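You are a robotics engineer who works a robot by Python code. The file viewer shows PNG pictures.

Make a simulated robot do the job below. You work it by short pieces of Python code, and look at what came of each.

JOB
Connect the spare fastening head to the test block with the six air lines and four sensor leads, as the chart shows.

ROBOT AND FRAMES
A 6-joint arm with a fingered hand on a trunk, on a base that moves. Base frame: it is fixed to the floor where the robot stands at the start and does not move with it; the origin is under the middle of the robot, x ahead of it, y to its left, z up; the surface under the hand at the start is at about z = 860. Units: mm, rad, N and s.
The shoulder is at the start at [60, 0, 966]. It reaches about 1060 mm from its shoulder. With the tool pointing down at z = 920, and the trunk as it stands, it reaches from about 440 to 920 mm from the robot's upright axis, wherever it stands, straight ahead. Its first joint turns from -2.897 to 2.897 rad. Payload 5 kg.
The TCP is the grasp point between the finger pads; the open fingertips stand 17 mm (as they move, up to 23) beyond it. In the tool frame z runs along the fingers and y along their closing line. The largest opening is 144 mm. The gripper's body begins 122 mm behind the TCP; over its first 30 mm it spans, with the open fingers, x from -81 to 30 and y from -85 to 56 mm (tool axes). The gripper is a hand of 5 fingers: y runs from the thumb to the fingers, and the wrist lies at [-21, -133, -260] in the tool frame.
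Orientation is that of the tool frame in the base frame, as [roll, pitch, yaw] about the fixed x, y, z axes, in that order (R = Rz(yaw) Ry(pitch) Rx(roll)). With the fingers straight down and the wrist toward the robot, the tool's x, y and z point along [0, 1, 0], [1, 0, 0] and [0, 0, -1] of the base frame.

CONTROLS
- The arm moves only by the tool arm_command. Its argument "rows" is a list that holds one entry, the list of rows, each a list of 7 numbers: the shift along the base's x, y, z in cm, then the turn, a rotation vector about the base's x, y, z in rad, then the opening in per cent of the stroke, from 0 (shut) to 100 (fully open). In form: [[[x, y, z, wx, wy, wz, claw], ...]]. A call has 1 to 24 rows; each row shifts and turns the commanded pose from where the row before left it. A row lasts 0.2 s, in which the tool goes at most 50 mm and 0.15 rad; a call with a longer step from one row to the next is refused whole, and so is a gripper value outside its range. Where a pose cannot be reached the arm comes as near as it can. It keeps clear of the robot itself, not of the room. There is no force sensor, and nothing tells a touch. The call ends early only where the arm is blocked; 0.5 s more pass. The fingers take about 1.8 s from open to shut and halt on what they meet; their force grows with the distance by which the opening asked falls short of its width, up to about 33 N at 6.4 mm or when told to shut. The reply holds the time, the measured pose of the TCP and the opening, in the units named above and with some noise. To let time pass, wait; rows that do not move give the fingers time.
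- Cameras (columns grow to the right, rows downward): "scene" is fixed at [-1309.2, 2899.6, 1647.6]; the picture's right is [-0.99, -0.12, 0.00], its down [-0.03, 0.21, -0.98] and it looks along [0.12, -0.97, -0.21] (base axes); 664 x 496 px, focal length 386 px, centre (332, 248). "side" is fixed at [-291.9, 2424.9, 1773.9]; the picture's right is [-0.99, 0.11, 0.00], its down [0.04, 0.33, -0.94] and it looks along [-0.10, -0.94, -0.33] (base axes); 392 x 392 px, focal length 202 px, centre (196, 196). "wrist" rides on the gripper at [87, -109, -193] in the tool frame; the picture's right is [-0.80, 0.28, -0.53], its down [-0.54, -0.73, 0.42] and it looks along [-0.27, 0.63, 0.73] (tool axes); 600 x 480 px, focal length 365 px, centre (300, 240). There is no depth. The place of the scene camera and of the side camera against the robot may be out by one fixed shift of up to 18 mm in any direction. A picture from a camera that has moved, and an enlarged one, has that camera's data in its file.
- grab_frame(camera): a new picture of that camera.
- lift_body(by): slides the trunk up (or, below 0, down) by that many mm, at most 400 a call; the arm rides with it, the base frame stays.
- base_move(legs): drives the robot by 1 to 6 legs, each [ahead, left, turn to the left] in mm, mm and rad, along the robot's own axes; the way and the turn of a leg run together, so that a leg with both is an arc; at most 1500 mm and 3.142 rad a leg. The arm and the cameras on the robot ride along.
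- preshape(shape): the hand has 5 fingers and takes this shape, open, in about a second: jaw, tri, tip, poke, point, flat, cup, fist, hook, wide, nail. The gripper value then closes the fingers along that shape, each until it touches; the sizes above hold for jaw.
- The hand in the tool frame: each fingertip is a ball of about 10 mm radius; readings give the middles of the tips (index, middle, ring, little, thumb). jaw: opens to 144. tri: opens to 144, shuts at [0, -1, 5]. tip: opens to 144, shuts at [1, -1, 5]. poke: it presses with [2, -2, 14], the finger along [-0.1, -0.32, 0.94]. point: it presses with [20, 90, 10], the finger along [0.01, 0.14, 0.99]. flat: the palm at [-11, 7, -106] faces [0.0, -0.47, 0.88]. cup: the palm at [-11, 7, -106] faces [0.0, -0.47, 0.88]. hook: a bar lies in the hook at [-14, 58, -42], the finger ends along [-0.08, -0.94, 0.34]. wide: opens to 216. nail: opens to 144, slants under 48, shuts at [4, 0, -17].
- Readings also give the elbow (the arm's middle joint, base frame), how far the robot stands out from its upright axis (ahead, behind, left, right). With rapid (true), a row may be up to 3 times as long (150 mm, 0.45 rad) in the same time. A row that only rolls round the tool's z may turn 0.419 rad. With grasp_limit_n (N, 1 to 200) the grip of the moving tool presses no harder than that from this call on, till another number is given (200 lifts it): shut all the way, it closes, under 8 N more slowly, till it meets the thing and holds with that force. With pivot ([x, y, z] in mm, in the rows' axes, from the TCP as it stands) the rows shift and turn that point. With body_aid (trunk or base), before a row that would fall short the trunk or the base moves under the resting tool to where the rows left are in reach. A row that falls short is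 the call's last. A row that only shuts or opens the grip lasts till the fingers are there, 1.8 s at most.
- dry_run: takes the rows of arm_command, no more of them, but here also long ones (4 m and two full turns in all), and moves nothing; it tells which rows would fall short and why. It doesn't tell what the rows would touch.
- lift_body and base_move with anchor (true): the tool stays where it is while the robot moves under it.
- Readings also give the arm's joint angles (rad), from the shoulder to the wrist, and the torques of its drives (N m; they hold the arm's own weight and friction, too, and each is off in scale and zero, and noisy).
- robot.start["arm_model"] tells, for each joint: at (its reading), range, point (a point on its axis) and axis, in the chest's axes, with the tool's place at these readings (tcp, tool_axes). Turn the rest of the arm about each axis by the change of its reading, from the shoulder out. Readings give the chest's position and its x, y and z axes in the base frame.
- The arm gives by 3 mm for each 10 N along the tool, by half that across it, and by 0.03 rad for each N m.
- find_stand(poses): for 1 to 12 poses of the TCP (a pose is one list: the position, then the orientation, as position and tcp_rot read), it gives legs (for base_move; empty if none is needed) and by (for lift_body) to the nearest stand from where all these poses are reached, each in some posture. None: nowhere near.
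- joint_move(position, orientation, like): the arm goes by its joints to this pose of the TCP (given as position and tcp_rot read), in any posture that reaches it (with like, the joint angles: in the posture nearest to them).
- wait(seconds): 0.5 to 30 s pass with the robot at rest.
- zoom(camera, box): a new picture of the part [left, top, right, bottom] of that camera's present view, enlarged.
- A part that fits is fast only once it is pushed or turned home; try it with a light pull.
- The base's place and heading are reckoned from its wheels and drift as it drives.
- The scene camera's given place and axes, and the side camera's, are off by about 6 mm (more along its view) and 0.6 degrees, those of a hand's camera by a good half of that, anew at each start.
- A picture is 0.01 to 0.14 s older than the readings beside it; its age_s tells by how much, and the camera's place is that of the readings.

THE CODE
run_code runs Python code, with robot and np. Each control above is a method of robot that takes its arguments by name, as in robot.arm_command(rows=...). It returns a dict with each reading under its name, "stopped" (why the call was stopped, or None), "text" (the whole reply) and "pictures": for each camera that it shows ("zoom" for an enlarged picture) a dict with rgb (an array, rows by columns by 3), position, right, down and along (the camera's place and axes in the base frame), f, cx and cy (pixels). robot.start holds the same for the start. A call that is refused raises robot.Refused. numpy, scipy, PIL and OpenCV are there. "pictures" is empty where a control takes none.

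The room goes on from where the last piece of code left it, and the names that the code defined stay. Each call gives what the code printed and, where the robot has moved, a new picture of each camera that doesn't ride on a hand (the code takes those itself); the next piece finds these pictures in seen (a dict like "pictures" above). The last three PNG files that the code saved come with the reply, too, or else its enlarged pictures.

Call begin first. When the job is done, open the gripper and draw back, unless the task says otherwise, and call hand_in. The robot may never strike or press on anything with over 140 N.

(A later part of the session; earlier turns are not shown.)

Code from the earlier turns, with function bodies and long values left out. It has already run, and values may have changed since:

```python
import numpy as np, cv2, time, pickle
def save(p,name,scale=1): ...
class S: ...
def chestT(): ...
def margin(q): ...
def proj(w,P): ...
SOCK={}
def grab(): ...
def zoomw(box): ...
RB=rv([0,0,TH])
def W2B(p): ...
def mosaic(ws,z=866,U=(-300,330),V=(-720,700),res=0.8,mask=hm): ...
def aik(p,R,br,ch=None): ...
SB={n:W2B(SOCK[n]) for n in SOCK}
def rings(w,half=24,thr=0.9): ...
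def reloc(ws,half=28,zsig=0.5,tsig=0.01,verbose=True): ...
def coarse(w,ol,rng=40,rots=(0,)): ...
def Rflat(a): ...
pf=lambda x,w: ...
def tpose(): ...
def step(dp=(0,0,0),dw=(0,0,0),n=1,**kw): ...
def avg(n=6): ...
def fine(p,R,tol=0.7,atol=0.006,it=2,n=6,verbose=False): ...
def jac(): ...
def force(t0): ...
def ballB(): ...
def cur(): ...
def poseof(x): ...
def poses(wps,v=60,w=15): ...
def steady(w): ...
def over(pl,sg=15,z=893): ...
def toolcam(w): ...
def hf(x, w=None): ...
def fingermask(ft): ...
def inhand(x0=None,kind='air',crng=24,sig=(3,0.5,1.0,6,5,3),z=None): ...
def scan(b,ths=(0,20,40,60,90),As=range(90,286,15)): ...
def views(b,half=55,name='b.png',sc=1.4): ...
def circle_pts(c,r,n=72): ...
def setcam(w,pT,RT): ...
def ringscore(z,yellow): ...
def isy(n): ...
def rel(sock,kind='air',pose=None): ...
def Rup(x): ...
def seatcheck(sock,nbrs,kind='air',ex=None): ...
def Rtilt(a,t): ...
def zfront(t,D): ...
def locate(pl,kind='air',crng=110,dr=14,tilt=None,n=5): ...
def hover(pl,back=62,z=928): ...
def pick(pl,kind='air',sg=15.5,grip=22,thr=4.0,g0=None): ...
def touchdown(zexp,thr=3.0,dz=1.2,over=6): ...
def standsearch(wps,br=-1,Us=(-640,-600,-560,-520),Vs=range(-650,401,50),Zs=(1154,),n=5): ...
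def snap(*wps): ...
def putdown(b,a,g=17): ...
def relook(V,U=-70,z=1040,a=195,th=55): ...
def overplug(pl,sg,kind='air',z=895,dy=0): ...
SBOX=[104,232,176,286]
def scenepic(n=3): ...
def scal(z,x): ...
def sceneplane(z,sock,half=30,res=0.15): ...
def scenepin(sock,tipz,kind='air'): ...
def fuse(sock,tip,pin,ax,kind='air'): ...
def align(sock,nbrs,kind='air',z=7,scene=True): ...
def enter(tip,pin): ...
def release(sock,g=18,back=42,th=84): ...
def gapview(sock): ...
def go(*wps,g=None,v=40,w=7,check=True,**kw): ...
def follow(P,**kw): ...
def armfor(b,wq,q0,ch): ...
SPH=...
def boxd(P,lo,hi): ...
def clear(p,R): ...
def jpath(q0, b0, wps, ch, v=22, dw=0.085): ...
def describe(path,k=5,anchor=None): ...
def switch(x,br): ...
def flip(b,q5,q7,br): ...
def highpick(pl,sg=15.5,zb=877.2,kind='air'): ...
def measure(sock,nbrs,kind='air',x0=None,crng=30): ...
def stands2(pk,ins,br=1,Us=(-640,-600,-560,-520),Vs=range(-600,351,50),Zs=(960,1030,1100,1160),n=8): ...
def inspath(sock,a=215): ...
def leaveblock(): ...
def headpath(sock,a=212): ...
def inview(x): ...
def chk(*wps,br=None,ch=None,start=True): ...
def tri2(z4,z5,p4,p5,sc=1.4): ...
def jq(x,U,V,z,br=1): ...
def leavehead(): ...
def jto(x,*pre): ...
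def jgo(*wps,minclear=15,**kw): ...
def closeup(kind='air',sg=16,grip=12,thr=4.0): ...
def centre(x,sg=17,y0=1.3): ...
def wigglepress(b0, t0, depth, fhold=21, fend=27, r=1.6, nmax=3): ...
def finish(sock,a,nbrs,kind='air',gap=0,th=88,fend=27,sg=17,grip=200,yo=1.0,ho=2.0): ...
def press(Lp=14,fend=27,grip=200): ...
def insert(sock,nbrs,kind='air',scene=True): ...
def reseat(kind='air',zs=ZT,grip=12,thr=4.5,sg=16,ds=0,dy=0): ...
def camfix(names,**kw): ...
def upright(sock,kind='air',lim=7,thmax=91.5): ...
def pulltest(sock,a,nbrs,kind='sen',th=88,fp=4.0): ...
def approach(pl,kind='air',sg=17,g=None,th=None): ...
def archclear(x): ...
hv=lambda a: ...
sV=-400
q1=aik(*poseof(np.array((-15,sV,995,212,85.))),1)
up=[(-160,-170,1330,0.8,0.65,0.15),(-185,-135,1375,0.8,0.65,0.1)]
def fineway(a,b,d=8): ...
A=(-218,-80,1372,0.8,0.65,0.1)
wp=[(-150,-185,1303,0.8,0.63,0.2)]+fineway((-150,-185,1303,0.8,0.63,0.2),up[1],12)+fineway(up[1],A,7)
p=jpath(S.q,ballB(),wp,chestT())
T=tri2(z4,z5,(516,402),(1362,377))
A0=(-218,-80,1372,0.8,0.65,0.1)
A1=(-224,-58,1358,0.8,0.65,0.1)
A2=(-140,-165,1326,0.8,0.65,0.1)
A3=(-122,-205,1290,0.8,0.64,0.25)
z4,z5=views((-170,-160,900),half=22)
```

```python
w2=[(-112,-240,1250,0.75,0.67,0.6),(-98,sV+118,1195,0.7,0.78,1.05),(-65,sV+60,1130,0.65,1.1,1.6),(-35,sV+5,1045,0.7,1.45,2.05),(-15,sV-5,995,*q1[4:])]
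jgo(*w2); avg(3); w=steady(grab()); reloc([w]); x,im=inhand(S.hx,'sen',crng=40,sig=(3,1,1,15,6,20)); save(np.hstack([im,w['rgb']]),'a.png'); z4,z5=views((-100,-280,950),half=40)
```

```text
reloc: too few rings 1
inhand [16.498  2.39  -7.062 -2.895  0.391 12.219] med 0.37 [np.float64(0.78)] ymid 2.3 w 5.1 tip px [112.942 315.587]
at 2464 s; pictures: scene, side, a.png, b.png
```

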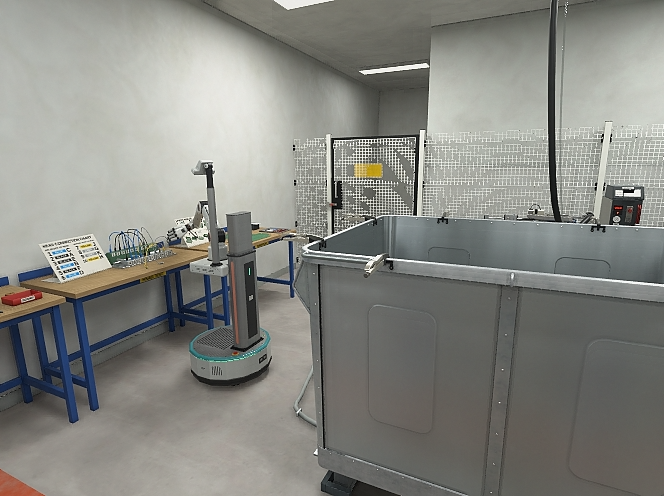

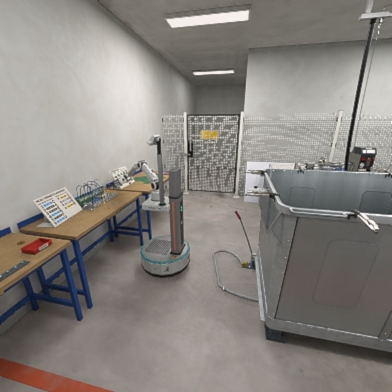

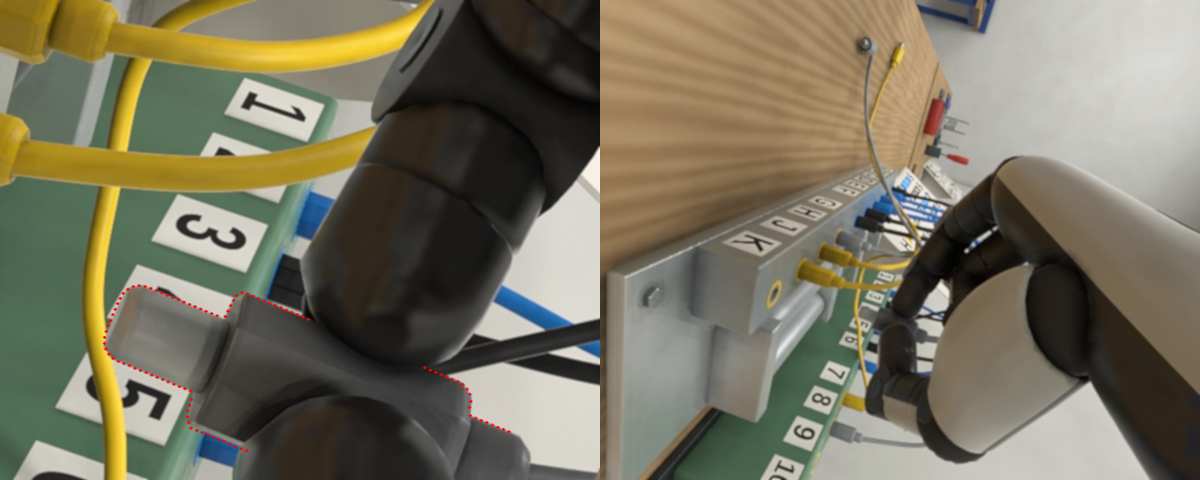

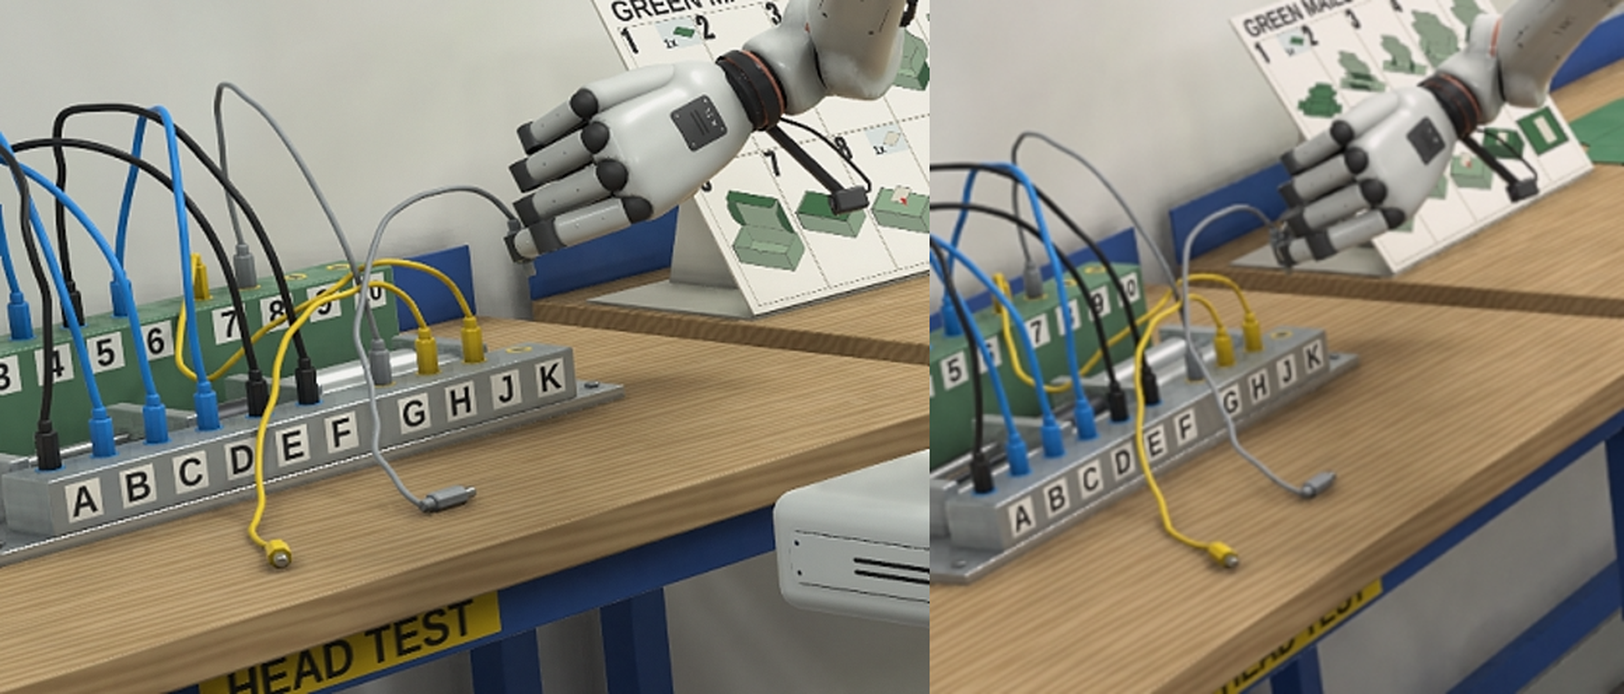

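```python
print(rings(w,28), proj(w,SOCK['K']))
```

```text
[('K', array([174.217, 294.025]), np.float32(0.90136474))] [[173.614 294.268]]
at 2464 s; pictures: none, as the robot has not moved
```

```python
print(SBOX,proj(seen['scene'],SOCK['K']),proj(seen['scene'],SOCK['10']))
s=SB['K']; go((s[0]-3,s[1]-3,s[2]+66,213,90),v=15); ok=insert('K',['K'],'sen'); print(ok,cur())
```

```text
[104, 232, 176, 286] [[166.031 250.626]] [[150.277 243.311]]
inhand [16.487  2.403 -7.084 -3.547  0.458 12.2  ] med 0.45 [np.float64(0.83)] ymid 3.0 w 4.7 tip px [113.157 315.431]
camfix [('K', np.float32(0.87))] cam shift [-1.632 -2.703  0.088] rot [1.389 0.029 0.03 ] med 0.17 bias 0.75
tip rel [ 0.935 -4.757 38.707] pinch axis pt [ 2.32  -3.648 66.136] tilt 3.7 axis [-0.05  -0.04  -0.998]
tip rel [ 0.935 -4.757 38.707] pinch axis pt [ 2.32  -3.648 66.136] tilt 3.7 axis [-0.05  -0.04  -0.998]
upright -> [213.267  91.564]
inhand [16.478  2.387 -7.145 -3.315  0.308 11.115] med 0.31 [np.float64(0.83)] ymid 3.0 w 4.7 tip px [113.229 315.522]
camfix [('K', np.float32(0.85))] cam shift [-1.327 -2.293 -0.055] rot [1.757 0.188 0.014] med 0.18 bias 0.73
tip rel [ 1.967 -4.116 38.369] pinch axis pt [ 2.668 -3.668 65.834] tilt 1.7 axis [-0.025 -0.016 -1.   ]
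tip rel [ 1.967 -4.116 38.369] pinch axis pt [ 2.668 -3.668 65.834] tilt 1.7 axis [-0.025 -0.016 -1.   ]
inhand [16.512  2.614 -6.655 -2.699 -0.06  11.573] med 0.33 [np.float64(0.82)] ymid 3.0 w 4.7 tip px [112.83  315.099]
camfix [('K', np.float32(0.72))] cam shift [-1.05   0.797  1.472] rot [-1.432  1.56   0.526] med 0.33 bias 0.87
tip rel [1.746 2.775 7.12 ] pinch axis pt [ 2.306  3.009 34.625] tilt 1.3 axis [-0.02  -0.009 -1.   ]
scene: pin at 0.30 mm (score 27) along [-0.658 -0.753]
  range correction -3.7
fused tip [-0.104 -0.439  7.12 ]
enter  [-1.3 F0.3] [-2.6 F2.7] [-5.0 F5.5] [-5.1 F7.2] [-6.4 F7.0] w 4.3 ok True
wiggle  [-7.2 F10] [-8.0 F13] [-8.3 F15] [-11.3 F13] [-13.8 F14] [-13.9 F18] [-14.3 F24] W (-14.3 -5,1,25) (-14.3 -6,-1,24) (-14.1 -12,2,24) (-14.1 -8,6,25) (-14.7 -9,3,25) [-15.1 F27]
w 2.4
True [ -31.664 -440.913  933.582  212.987   84.403]
at 2495 s; pictures: scene, side, a.png, c.png
```

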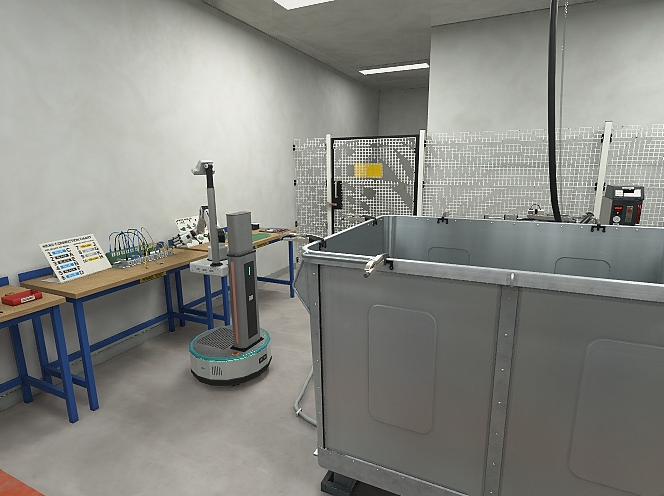

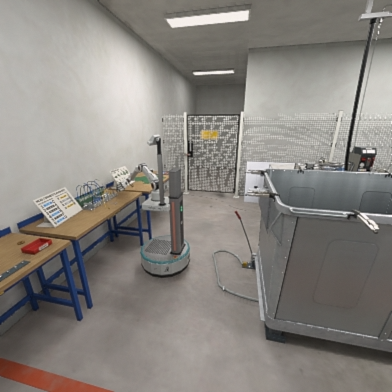

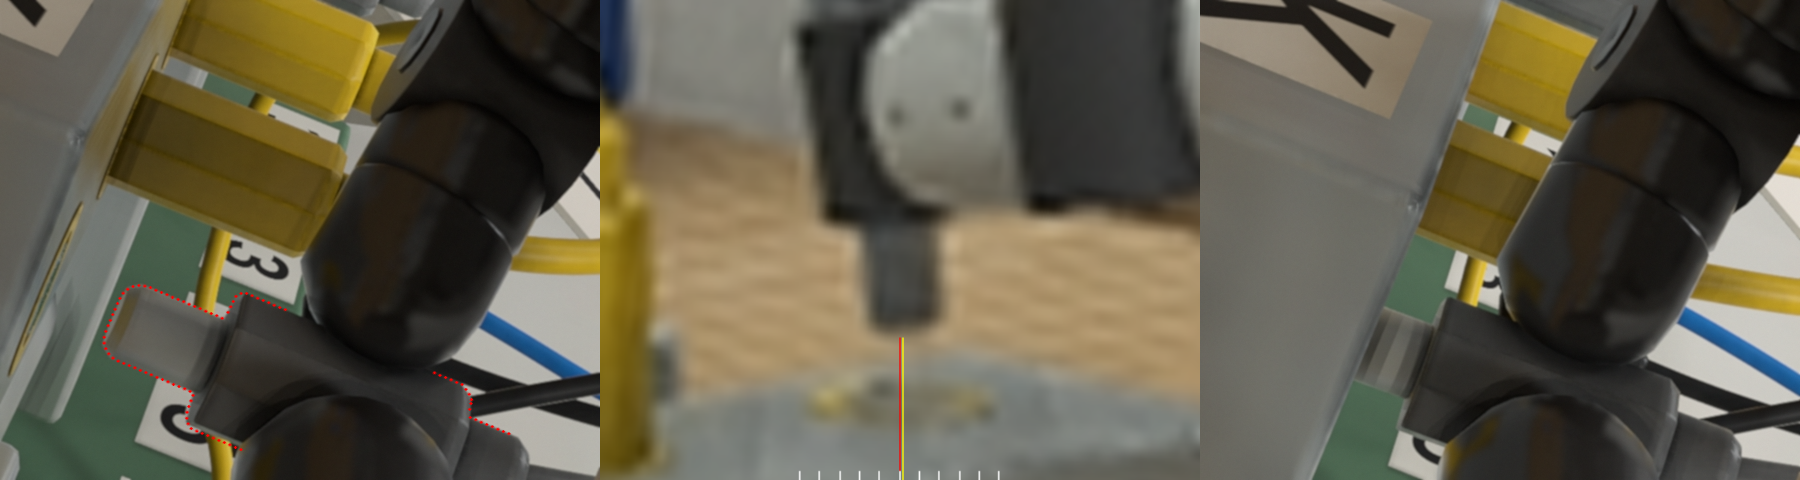

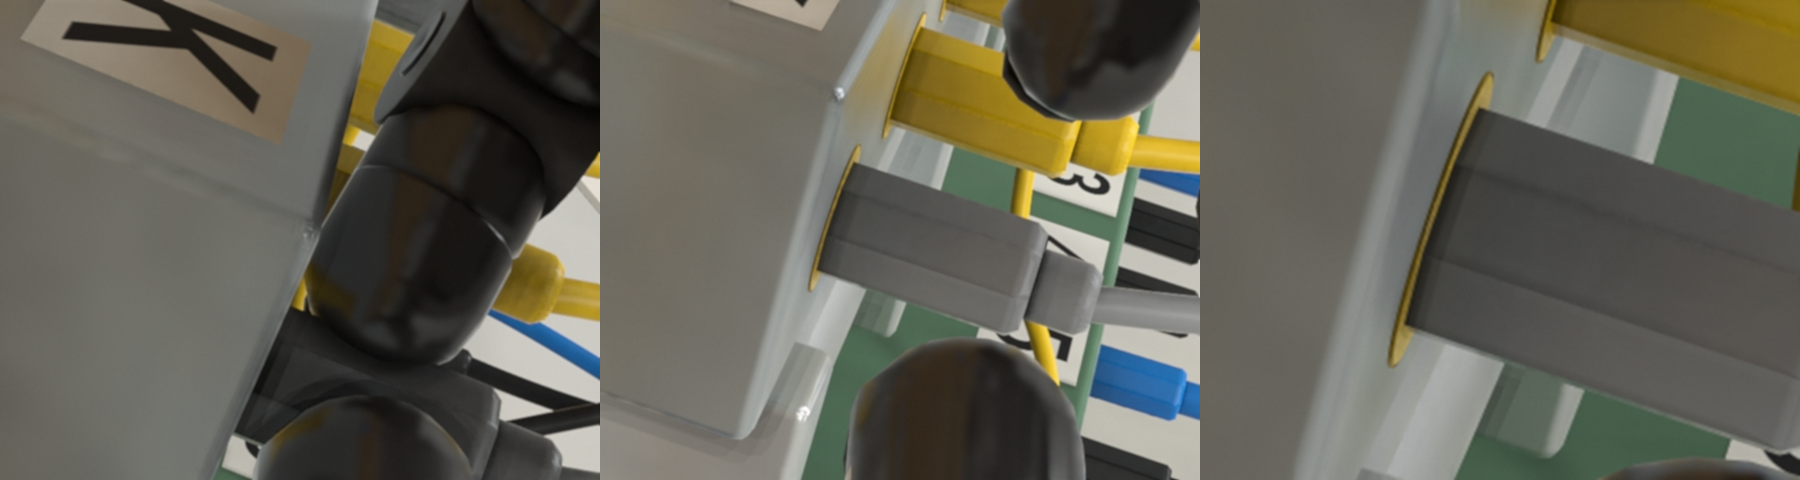

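```python
leavehead(); avg(2); w=steady(grab()); save(w['rgb'],'a.png',1.6); z4,z5=views((-150,-200,920),half=30); print(cur(),S.q); save(mosaic([w],V=(-450,50),U=(-300,60),res=0.5),'c.png')
```

```text
[ -70.924 -541.708 1030.514  215.274   74.718] [0.717 1.016 0.    0.813 0.028 2.409 2.14 ]
at 2498 s; pictures: scene, side, a.png, b.png, c.png
```

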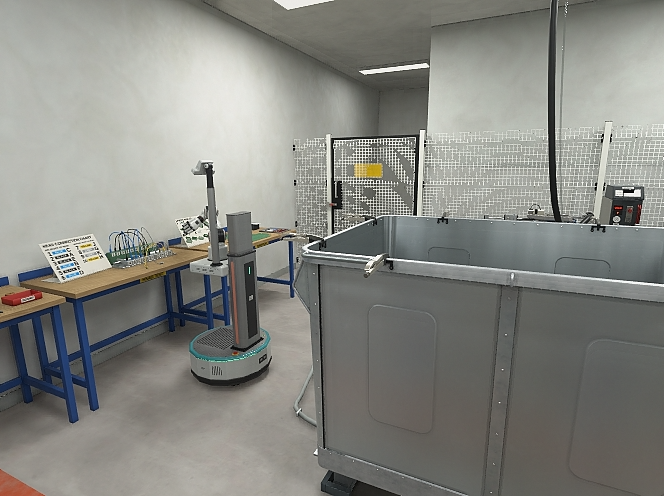

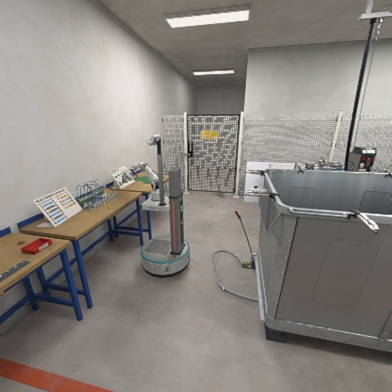

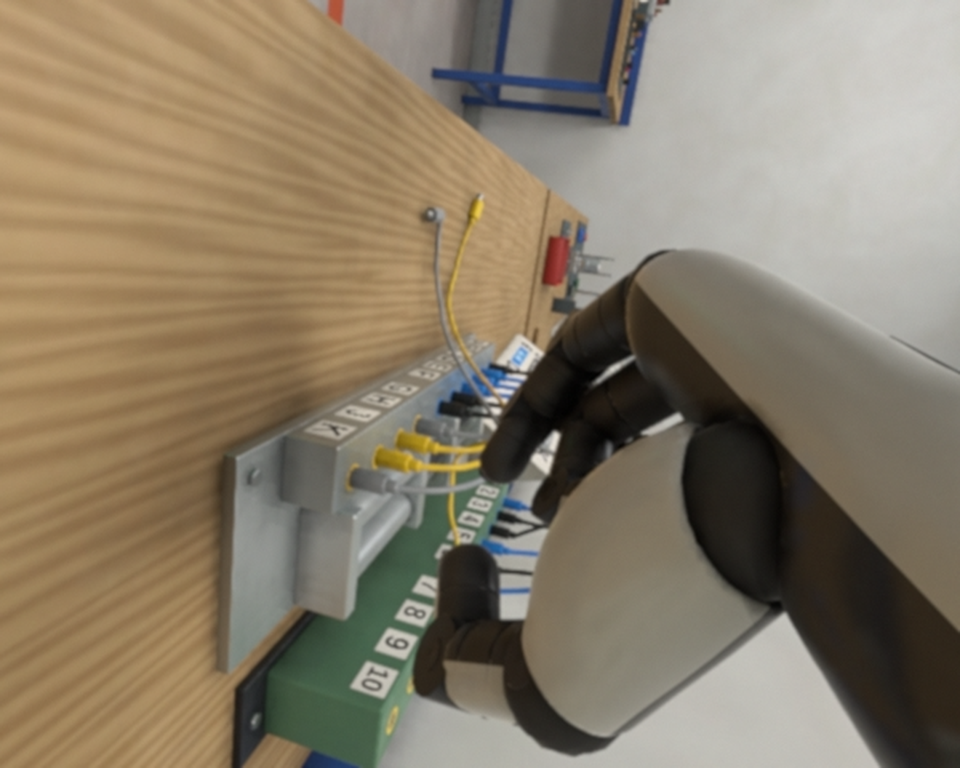

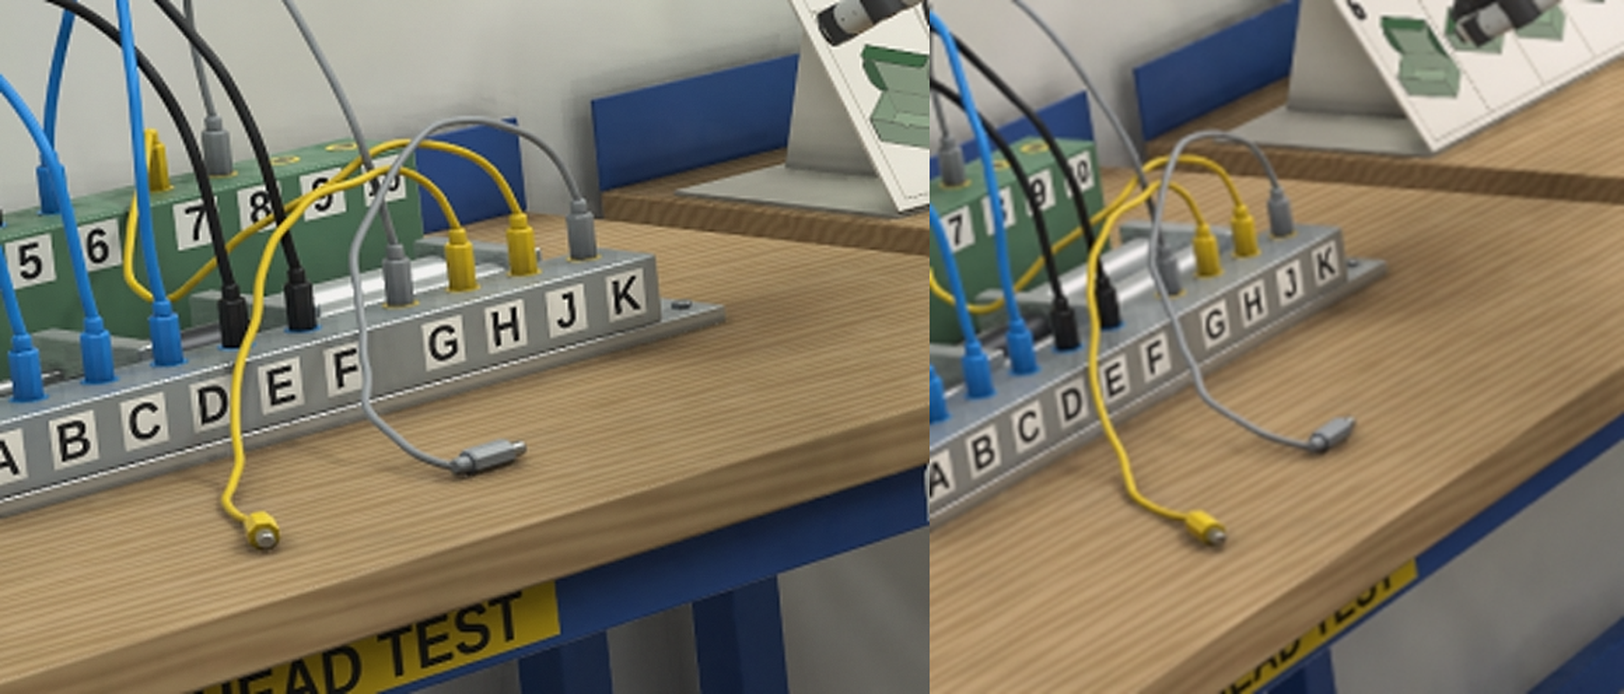

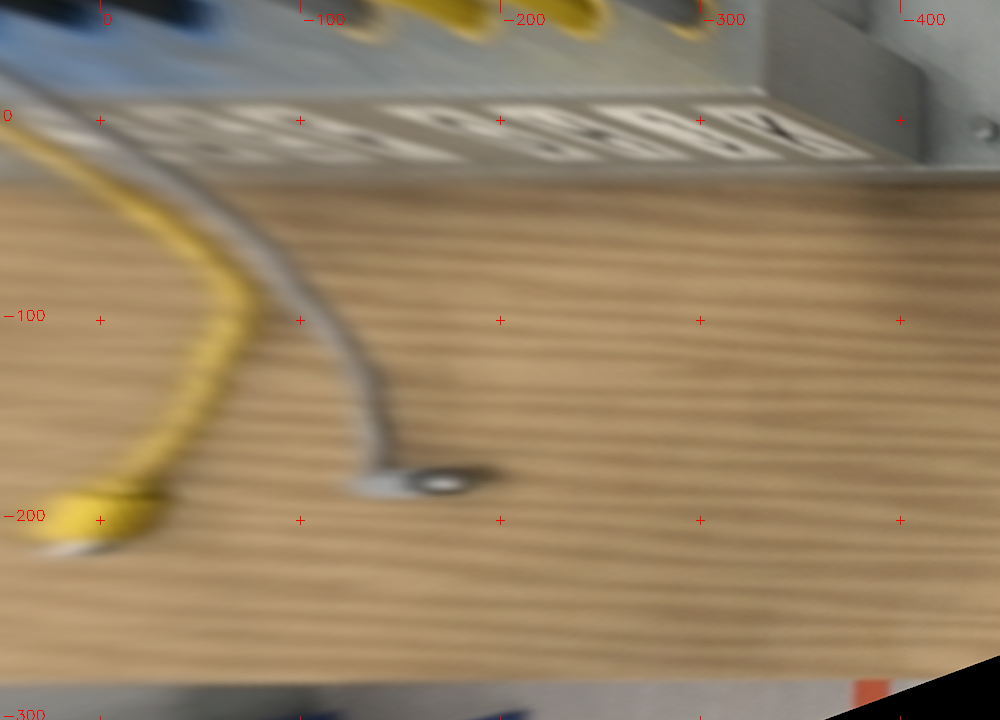

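```python
def arch(h,b,top=1185):
    t=np.linspace(0,np.pi,40); H=SB[h]; B=SB[b]; f=(1-np.cos(t))/2
    P=H[None]+(B-H)[None]*f[:,None]; P[:,2]=(H[2]+34)*(1-f)+(B[2]+34)*f+(top-970)*np.sin(t)**0.85; return P
AR=np.vstack([arch(h,b) for h,b in [('C','1'),('A','2'),('E','3'),('B','4'),('F','5'),('D','6'),('G','8')]])
def arcl(x):
    p,R=poseof(np.array(x,float)); P=W2B(p+SPH[:,:3]@R.T); d=np.linalg.norm(P[:,None]-AR[None],axis=2)-SPH[:,3:4]; i,j=np.unravel_index(d.argmin(),d.shape)
    return round(d.min()),i,P[i].round(),AR[j].round()
for a in [270,260,250,240,220,180]:
    x=(-182,-160,872,a,-3); print(a,arcl(x),jq(x,-748,-268,1104),jq(x,-748,-150,1104),jq(x,-700,-100,1104))
```

```text
270 (4, np.int64(17), array([ -49.,  -43., 1086.]), array([  14.,  -49., 1075.])) (array([-0.34,  0.96,  1.18, -0.85,  2.16,  2.89]), np.float64(0.12)) (array([-0.17,  0.88,  1.34, -0.88,  2.02,  2.84]), np.float64(0.17)) (array([-0.1 ,  0.75,  1.58, -0.84,  1.85,  2.9 ]), np.float64(0.11))
260 (-13, np.int64(17), array([ -31.,  -68., 1086.]), array([  14.,  -77., 1075.])) (array([-0.3 ,  0.99,  1.13, -0.79,  2.21,  2.97]), np.float64(0.04)) (array([-0.13,  0.92,  1.26, -0.84,  2.1 ,  2.89]), np.float64(0.11)) (array([-0.05,  0.78,  1.51, -0.79,  1.92,  2.95]), np.float64(0.05))
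250 (-23, np.int64(17), array([ -17.,  -95., 1086.]), array([  14.,  -77., 1075.])) (array([-0.25,  1.01,  1.09, -0.71,  2.23,  3.07]), np.float64(-0.07)) (array([-0.08,  0.95,  1.21, -0.78,  2.15,  2.97]), np.float64(0.03)) (array([-0.01,  0.81,  1.45, -0.73,  1.98,  3.01]), np.float64(-0.01))
240 (-34, np.int64(17), array([  -8., -125., 1086.]), array([  14., -133., 1075.])) (array([-0.21,  1.02,  1.08, -0.61,  2.21, -3.09]), np.float64(-0.09)) (array([-0.04,  0.97,  1.17, -0.71,  2.18,  3.06]), np.float64(-0.06)) (array([ 0.04,  0.84,  1.41, -0.66,  2.01,  3.1 ]), np.float64(-0.09))
220 (-29, np.int64(17), array([  -7., -186., 1086.]), array([  14., -207., 1075.])) (array([-0.12,  0.99,  1.13, -0.37,  2.09, -2.8 ]), np.float64(0.2)) (array([ 0.05,  0.98,  1.16, -0.51,  2.14, -2.97]), np.float64(0.03)) (array([ 0.13,  0.85,  1.38, -0.49,  2.  , -2.99]), np.float64(0.02))
180 (21, np.int64(17), array([ -65., -293., 1086.]), array([  11., -276., 1060.])) (array([ 0.04,  0.82,  1.45,  0.16,  1.62, -2.26]), np.float64(0.74)) (array([ 0.22,  0.85,  1.38, -0.  ,  1.76, -2.42]), np.float64(0.58)) (array([ 0.32,  0.77,  1.53, -0.04,  1.74, -2.51]), np.float64(0.49))
at 2498 s; pictures: none, as the robot has not moved
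```

```python
for bs in [(-748,-268),(-748,-100),(-800,0),(-748,-400)]:
    print(bs)
    for a in [90,70,50,30,10,-10]:
        x=(-185,-160,885,a,0); print('  ',a,arcl(x)[0],jq(x,*bs,1104),jq(x,*bs,1104,br=-1))
```

```text
(-748, -268)
   90 116 (array([-0.01,  0.25,  2.35,  1.94,  0.35, -1.92]), np.float64(0.21)) (array([-0.01,  0.25,  2.35, -1.02, -0.35,  1.4 ]), np.float64(0.21))
   70 125 (array([-0.16,  0.21,  2.42, -2.95,  0.25, -2.85]), np.float64(-0.08)) (array([-0.16,  0.21,  2.42,  0.32, -0.25,  0.42]), np.float64(0.14))
   50 137 (array([-0.33,  0.22,  2.41, -1.95,  0.46,  2.76]), np.float64(0.16)) (array([-0.33,  0.22,  2.41,  1.42, -0.46, -0.15]), np.float64(0.16))
   30 154 (array([-0.46,  0.28,  2.31, -1.54,  0.74,  2.6 ]), np.float64(0.26)) (array([-0.46,  0.28,  2.31,  1.98, -0.74, -0.15]), np.float64(0.26))
   10 175 (array([-0.53,  0.38,  2.15, -1.31,  1.02,  2.57]), np.float64(0.42)) (array([-0.53,  0.38,  2.15,  2.38, -1.02, -0.02]), np.float64(0.42))
   -10 138 (array([-0.55,  0.5 ,  1.95, -1.15,  1.29,  2.57]), np.float64(0.43)) (array([-0.55,  0.5 ,  1.95,  2.71, -1.29,  0.15]), np.float64(0.15))
(-748, -100)
   90 116 (array([ 0.42,  0.32,  2.24,  1.33,  0.6 , -1.79]), np.float64(0.32)) (array([ 0.42,  0.32,  2.24, -1.5 , -0.6 ,  1.66]), np.float64(0.32))
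   70 125 (array([ 0.32,  0.23,  2.38,  2.01,  0.35, -1.97]), np.float64(0.18)) (array([ 0.32,  0.23,  2.38, -0.96, -0.35,  1.35]), np.float64(0.18))
   50 137 (array([ 0.16,  0.19,  2.45, -2.88,  0.26, -2.9 ]), np.float64(-0.02)) (array([ 0.16,  0.19,  2.45,  0.39, -0.26,  0.37]), np.float64(0.12))
   30 154 (array([-0.01,  0.2 ,  2.43, -1.94,  0.48,  2.76]), np.float64(0.14)) (array([-0.01,  0.2 ,  2.43,  1.45, -0.48, -0.14]), np.float64(0.14))
   10 175 (array([-0.14,  0.27,  2.32, -1.54,  0.76,  2.62]), np.float64(0.24)) (array([-0.14,  0.27,  2.32,  2.  , -0.76, -0.13]), np.float64(0.24))
   -10 138 (array([-0.21,  0.37,  2.16, -1.3 ,  1.04,  2.58]), np.float64(0.4)) (array([-0.21,  0.37,  2.16,  2.4 , -1.04, -0.  ]), np.float64(0.4))
(-800, 0)
   90 116 (array([ 0.56,  0.51,  1.94,  1.03,  0.73, -1.64]), np.float64(0.63)) (array([ 0.56,  0.51,  1.94, -1.73, -0.73,  1.88]), np.float64(0.63))
   70 125 (array([ 0.5 ,  0.41,  2.11,  1.49,  0.42, -1.61]), np.float64(0.46)) (array([ 0.5 ,  0.41,  2.11, -1.44, -0.42,  1.74]), np.float64(0.46))
   50 137 (array([ 0.38,  0.34,  2.21,  2.59,  0.17, -2.22]), np.float64(0.27)) (array([ 0.38,  0.34,  2.21, -0.46, -0.17,  1.01]), np.float64(0.35))
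   30 154 (array([ 0.24,  0.33,  2.23, -2.04,  0.31,  2.74]), np.float64(0.27)) (array([ 0.24,  0.33,  2.23,  1.25, -0.31, -0.25]), np.float64(0.33))
   10 175 (array([ 0.11,  0.37,  2.17, -1.59,  0.62,  2.51]), np.float64(0.4)) (array([ 0.11,  0.37,  2.17,  1.87, -0.62, -0.32]), np.float64(0.4))
   -10 138 (array([ 0.02,  0.46,  2.02, -1.35,  0.93,  2.46]), np.float64(0.54)) (array([ 0.02,  0.46,  2.02,  2.28, -0.93, -0.19]), np.float64(0.54))
(-748, -400)
   90 116 (array([-0.35,  0.3 ,  2.28,  2.78,  0.19, -2.39]), np.float64(0.08)) (array([-0.35,  0.3 ,  2.28, -0.27, -0.19,  0.84]), np.float64(0.29))
   70 125 (array([-0.5 ,  0.29,  2.29, -2.06,  0.35,  2.77]), np.float64(0.23)) (array([-0.5 ,  0.29,  2.29,  1.26, -0.35, -0.2 ]), np.float64(0.27))
   50 137 (array([-0.63,  0.34,  2.22, -1.59,  0.64,  2.55]), np.float64(0.35)) (array([-0.63,  0.34,  2.22,  1.88, -0.64, -0.27]), np.float64(0.35))
   30 154 (array([-0.72,  0.43,  2.07, -1.35,  0.94,  2.5 ]), np.float64(0.49)) (array([-0.72,  0.43,  2.07,  2.29, -0.94, -0.14]), np.float64(0.49))
   10 175 (array([-0.76,  0.54,  1.88, -1.19,  1.24,  2.49]), np.float64(0.51)) (array([-0.76,  0.54,  1.88,  2.63, -1.24,  0.04]), np.float64(0.23))
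   -10 138 (array([-0.75,  0.67,  1.66, -1.1 ,  1.52,  2.51]), np.float64(0.49)) (array([-0.75,  0.67,  1.66,  2.93, -1.52,  0.26]), np.float64(-0.07))
at 2498 s; pictures: none, as the robot has not moved
```

```python
x=(-200,-235,1020,86,0); q=aik(*poseof(np.array(x,float)),1); print(q)
pre=[(-160,-500,1120,0.2,1.7,1.5),(-190,-370,1150,0.7,0.9,-0.2)]
p=jpath(S.q,ballB(),pre+[(*x[:3],*q[4:])],chestT()); describe(p,6); print(min(q[1] for q,_,_ in p), min(margin(q) for q,_,_ in p))
```

```text
[ 0.155 -0.097  0.     2.33   0.82   0.485 -0.889]
[ -81. -537. 1041.] pin [-0.14 -0.21 -0.97] y [-0.6   0.79 -0.08] q [0.72 0.92 0.94 0.05 2.33 2.07] head 163 
[-140. -509. 1100.] pin [ 0.38 -0.54 -0.75] y [-0.58  0.49 -0.65] q [0.73 0.44 1.51 0.16 1.86 1.64] table 200 
[-166. -474. 1126.] pin [ 0.78 -0.54 -0.3 ] y [-0.33  0.05 -0.94] q [0.73 0.19 1.8  0.3  1.54 1.16] table 204 
[-175. -435. 1135.] pin [ 0.95 -0.27  0.15] y [ 0.06 -0.33 -0.94] q [0.69 0.05 1.97 0.45 1.3  0.65] table 213 
[-184. -396. 1144.] pin [0.87 0.18 0.46] y [ 0.47 -0.59 -0.66] q [ 0.63 -0.08  2.11  0.6   1.06  0.14] table 218 
[-192. -340. 1121.] pin [0.61 0.67 0.42] y [ 0.79 -0.56 -0.26] q [ 0.49 -0.18  2.24  0.73  0.81 -0.35] table 221 
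[-199. -250. 1034.] pin [0.16 0.98 0.07] y [ 0.99 -0.16 -0.02] q [ 0.21 -0.12  2.32  0.81  0.53 -0.81] table 162 
[-200. -235. 1020.] pin [0.07 1.   0.  ] y [ 1.   -0.07  0.  ] q [ 0.16 -0.1   2.33  0.82  0.49 -0.89] table 148 
-0.18182399834188467 0.23563049131454372
at 2498 s; pictures: none, as the robot has not moved
```

```python
jto(x,*pre); go((-195,-235,945,86,0),v=25); avg(3); w=steady(grab()); save(mosaic([w],V=(-300,30),U=(-300,-20),res=0.35),'b.png')
pl,im0,w=locate(np.array([-182,-174,868,270.,0]),'sen',tilt=0); save(np.hstack([im0,w['rgb']]),'a.png')
```

```text
plug [-182.089 -177.879  867.8    271.044   -1.585] med 0.17 [np.float64(0.97)]
at 2512 s; pictures: scene, side, b.png, a.png
```

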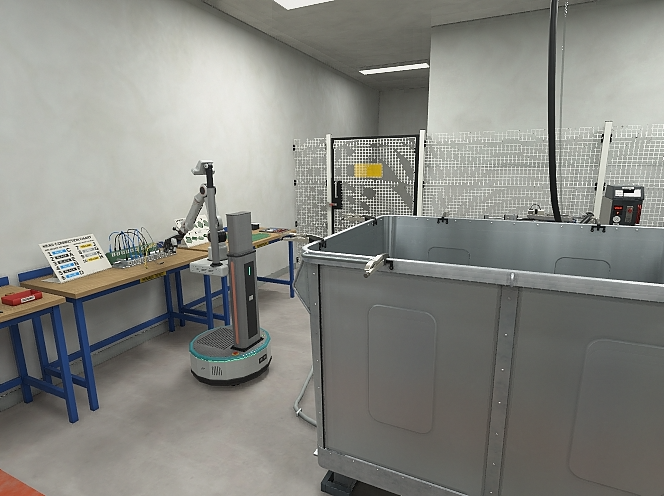

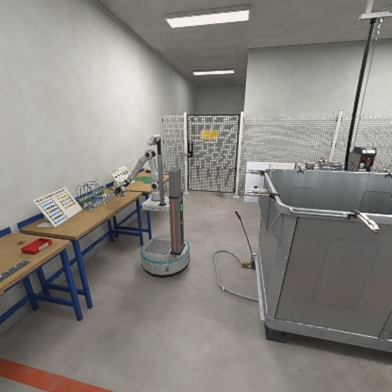

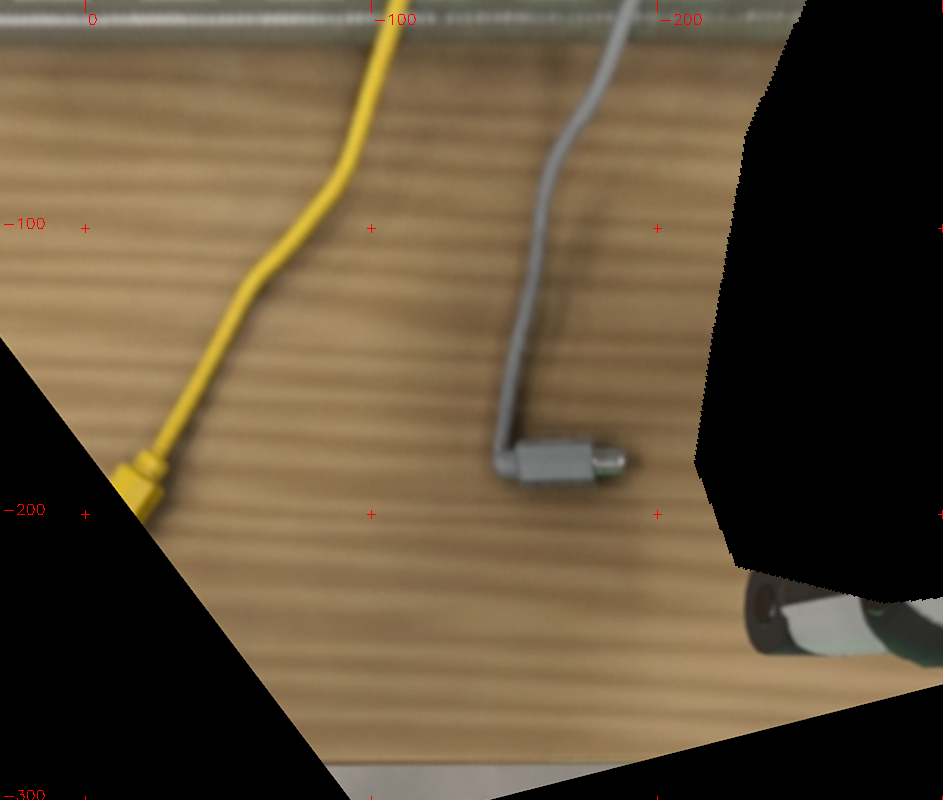

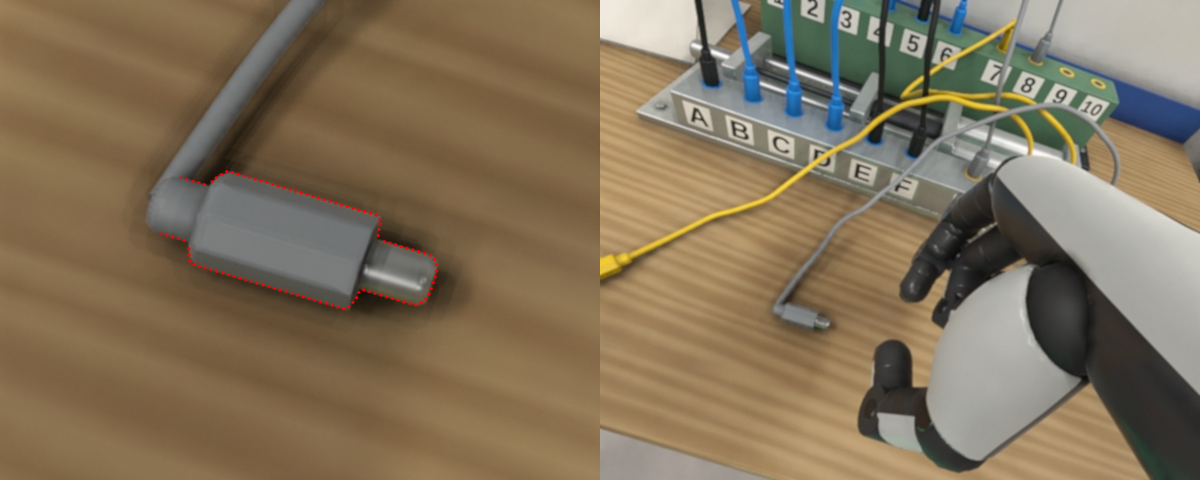

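```python
S.g=20; avg(2); off=W2B(S.p+S.R@S.ft[0])-ballB(); print('index offset',off, S.ft[[0,4]])
R0=np.array([-182.5,-144.5]); ip=lambda ps:R0+31*hv(ps)+17*hv(ps+90)
bp=lambda ps,z:(*(ip(ps)-off[:2]),z,86,0)
print([np.round(bp(ps,873),1) for ps in (282,240,200,168)]); chk(bp(282,900),bp(282,873),bp(240,873),bp(200,873),bp(168,873))
go(bp(282,905),bp(282,884),v=15); fine(*poseof(np.array(bp(282,884))),n=3,it=1,tol=1.0); avg(1); save(steady(grab())['rgb'],'a.png',1.6)
```

```text
index offset [24.984 -0.98  -2.585] [[  3.2  25.  -14.8]
 [  3.2 -25.5 -17.3]]
[array([-184.4, -170.3,  873. ,   86. ,    0. ]), array([-208.3, -178.9,  873. ,   86. ,    0. ]), array([-230.8, -170.1,  873. ,   86. ,    0. ]), array([-241.3, -153.7,  873. ,   86. ,    0. ])]
margin 0.03 clear 1
   (np.float64(-184.41037205739343), np.float64(-170.30839935723267), 900, 86, 0) [-0.03  0.2   2.37  1.99  0.29 -1.87]
   (np.float64(-184.41037205739343), np.float64(-170.30839935723267), 873, 86, 0) [-0.02  0.28  2.37  2.19  0.34 -2.11]
   (np.float64(-208.26171182088322), np.float64(-178.8671099957042), 873, 86, 0) [-0.    0.23  2.44  2.2   0.37 -2.15]
   (np.float64(-230.80027249304544), np.float64(-170.09772147484279), 873, 86, 0) [-0.03  0.19  2.51  2.29  0.38 -2.23]
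   (np.float64(-241.34121805186857), np.float64(-153.70356927551077), 873, 86, 0) [-0.08  0.17  2.54  2.42  0.37 -2.3 ]
at 2517 s; pictures: scene, side, a.png
```

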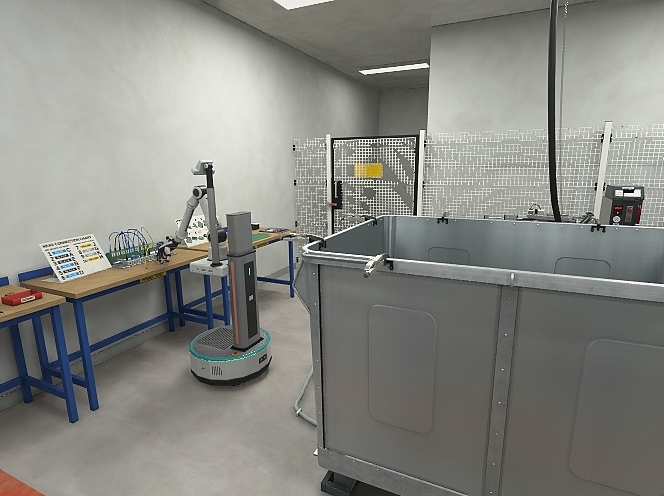

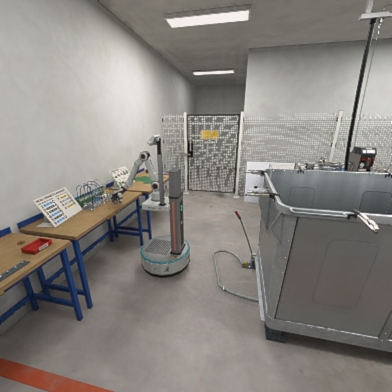

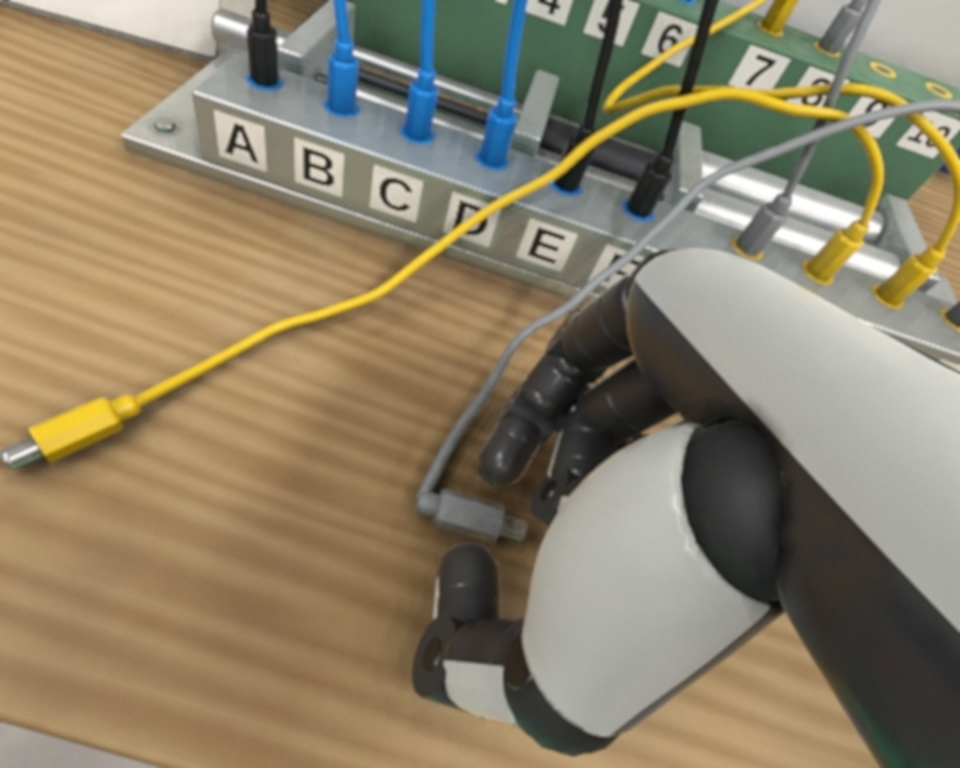

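```python
touchdown(874.5,thr=4.0,dz=1.4); step((0,0,3.2),n=2); avg(2); z0=ballB()[2]; print('z',z0); ims=[]
prev=ip(282)
for k,ps in enumerate(range(272,177,-8)):
    n=ip(ps); step(RB@np.r_[n-prev,0]); prev=n
    if k in (3,7,11): avg(1); ims.append(zoomw([200,220,400,380])['rgb'])
print(cur(),S.q); save(np.hstack(ims),'a.png')
```

```text
touch  [878.5 878.7 F-0.6] [877.1 876.9 F-0.7] [875.7 875.0 F-0.6] [874.3 873.2 F-2.3] [872.9 873.2 F3.6] [871.5 871.9 F8.8]
z 874.7212882650512
[-237.15  -163.286  873.763   85.878   -0.111] [-0.052  0.169  0.     2.531  2.367  0.382 -2.281]
at 2537 s; pictures: scene, side, a.png
```

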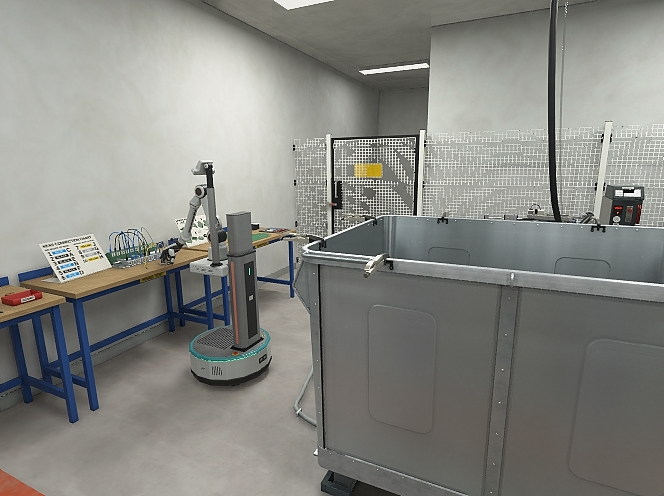

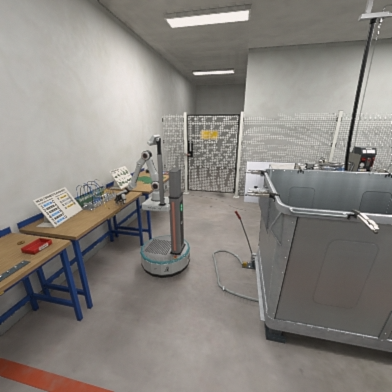

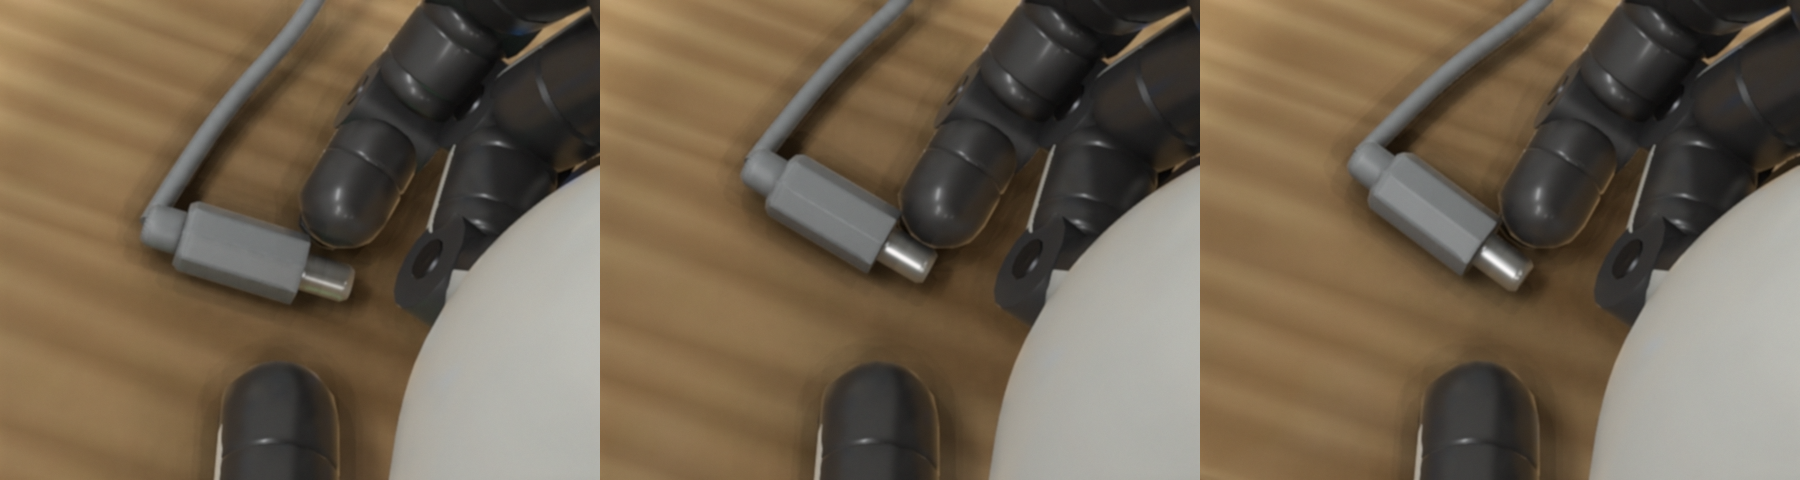

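```python
step(RB@np.array([4,-4,0.])); step((0,0,25),n=3); go((-215,-225,950,90,0),v=20); avg(3); w=steady(grab()); save(mosaic([w],V=(-300,30),U=(-300,-20),res=0.35),'b.png')
pl,im0,w=locate(np.array([-229,-163,868,248.,0]),'sen',tilt=0); save(np.hstack([im0,w['rgb']]),'a.png')
```

```text
plug [-225.536 -154.165  867.799  249.054    0.734] med 0.15 [np.float64(0.93)]
at 2542 s; pictures: scene, side, b.png, a.png
```

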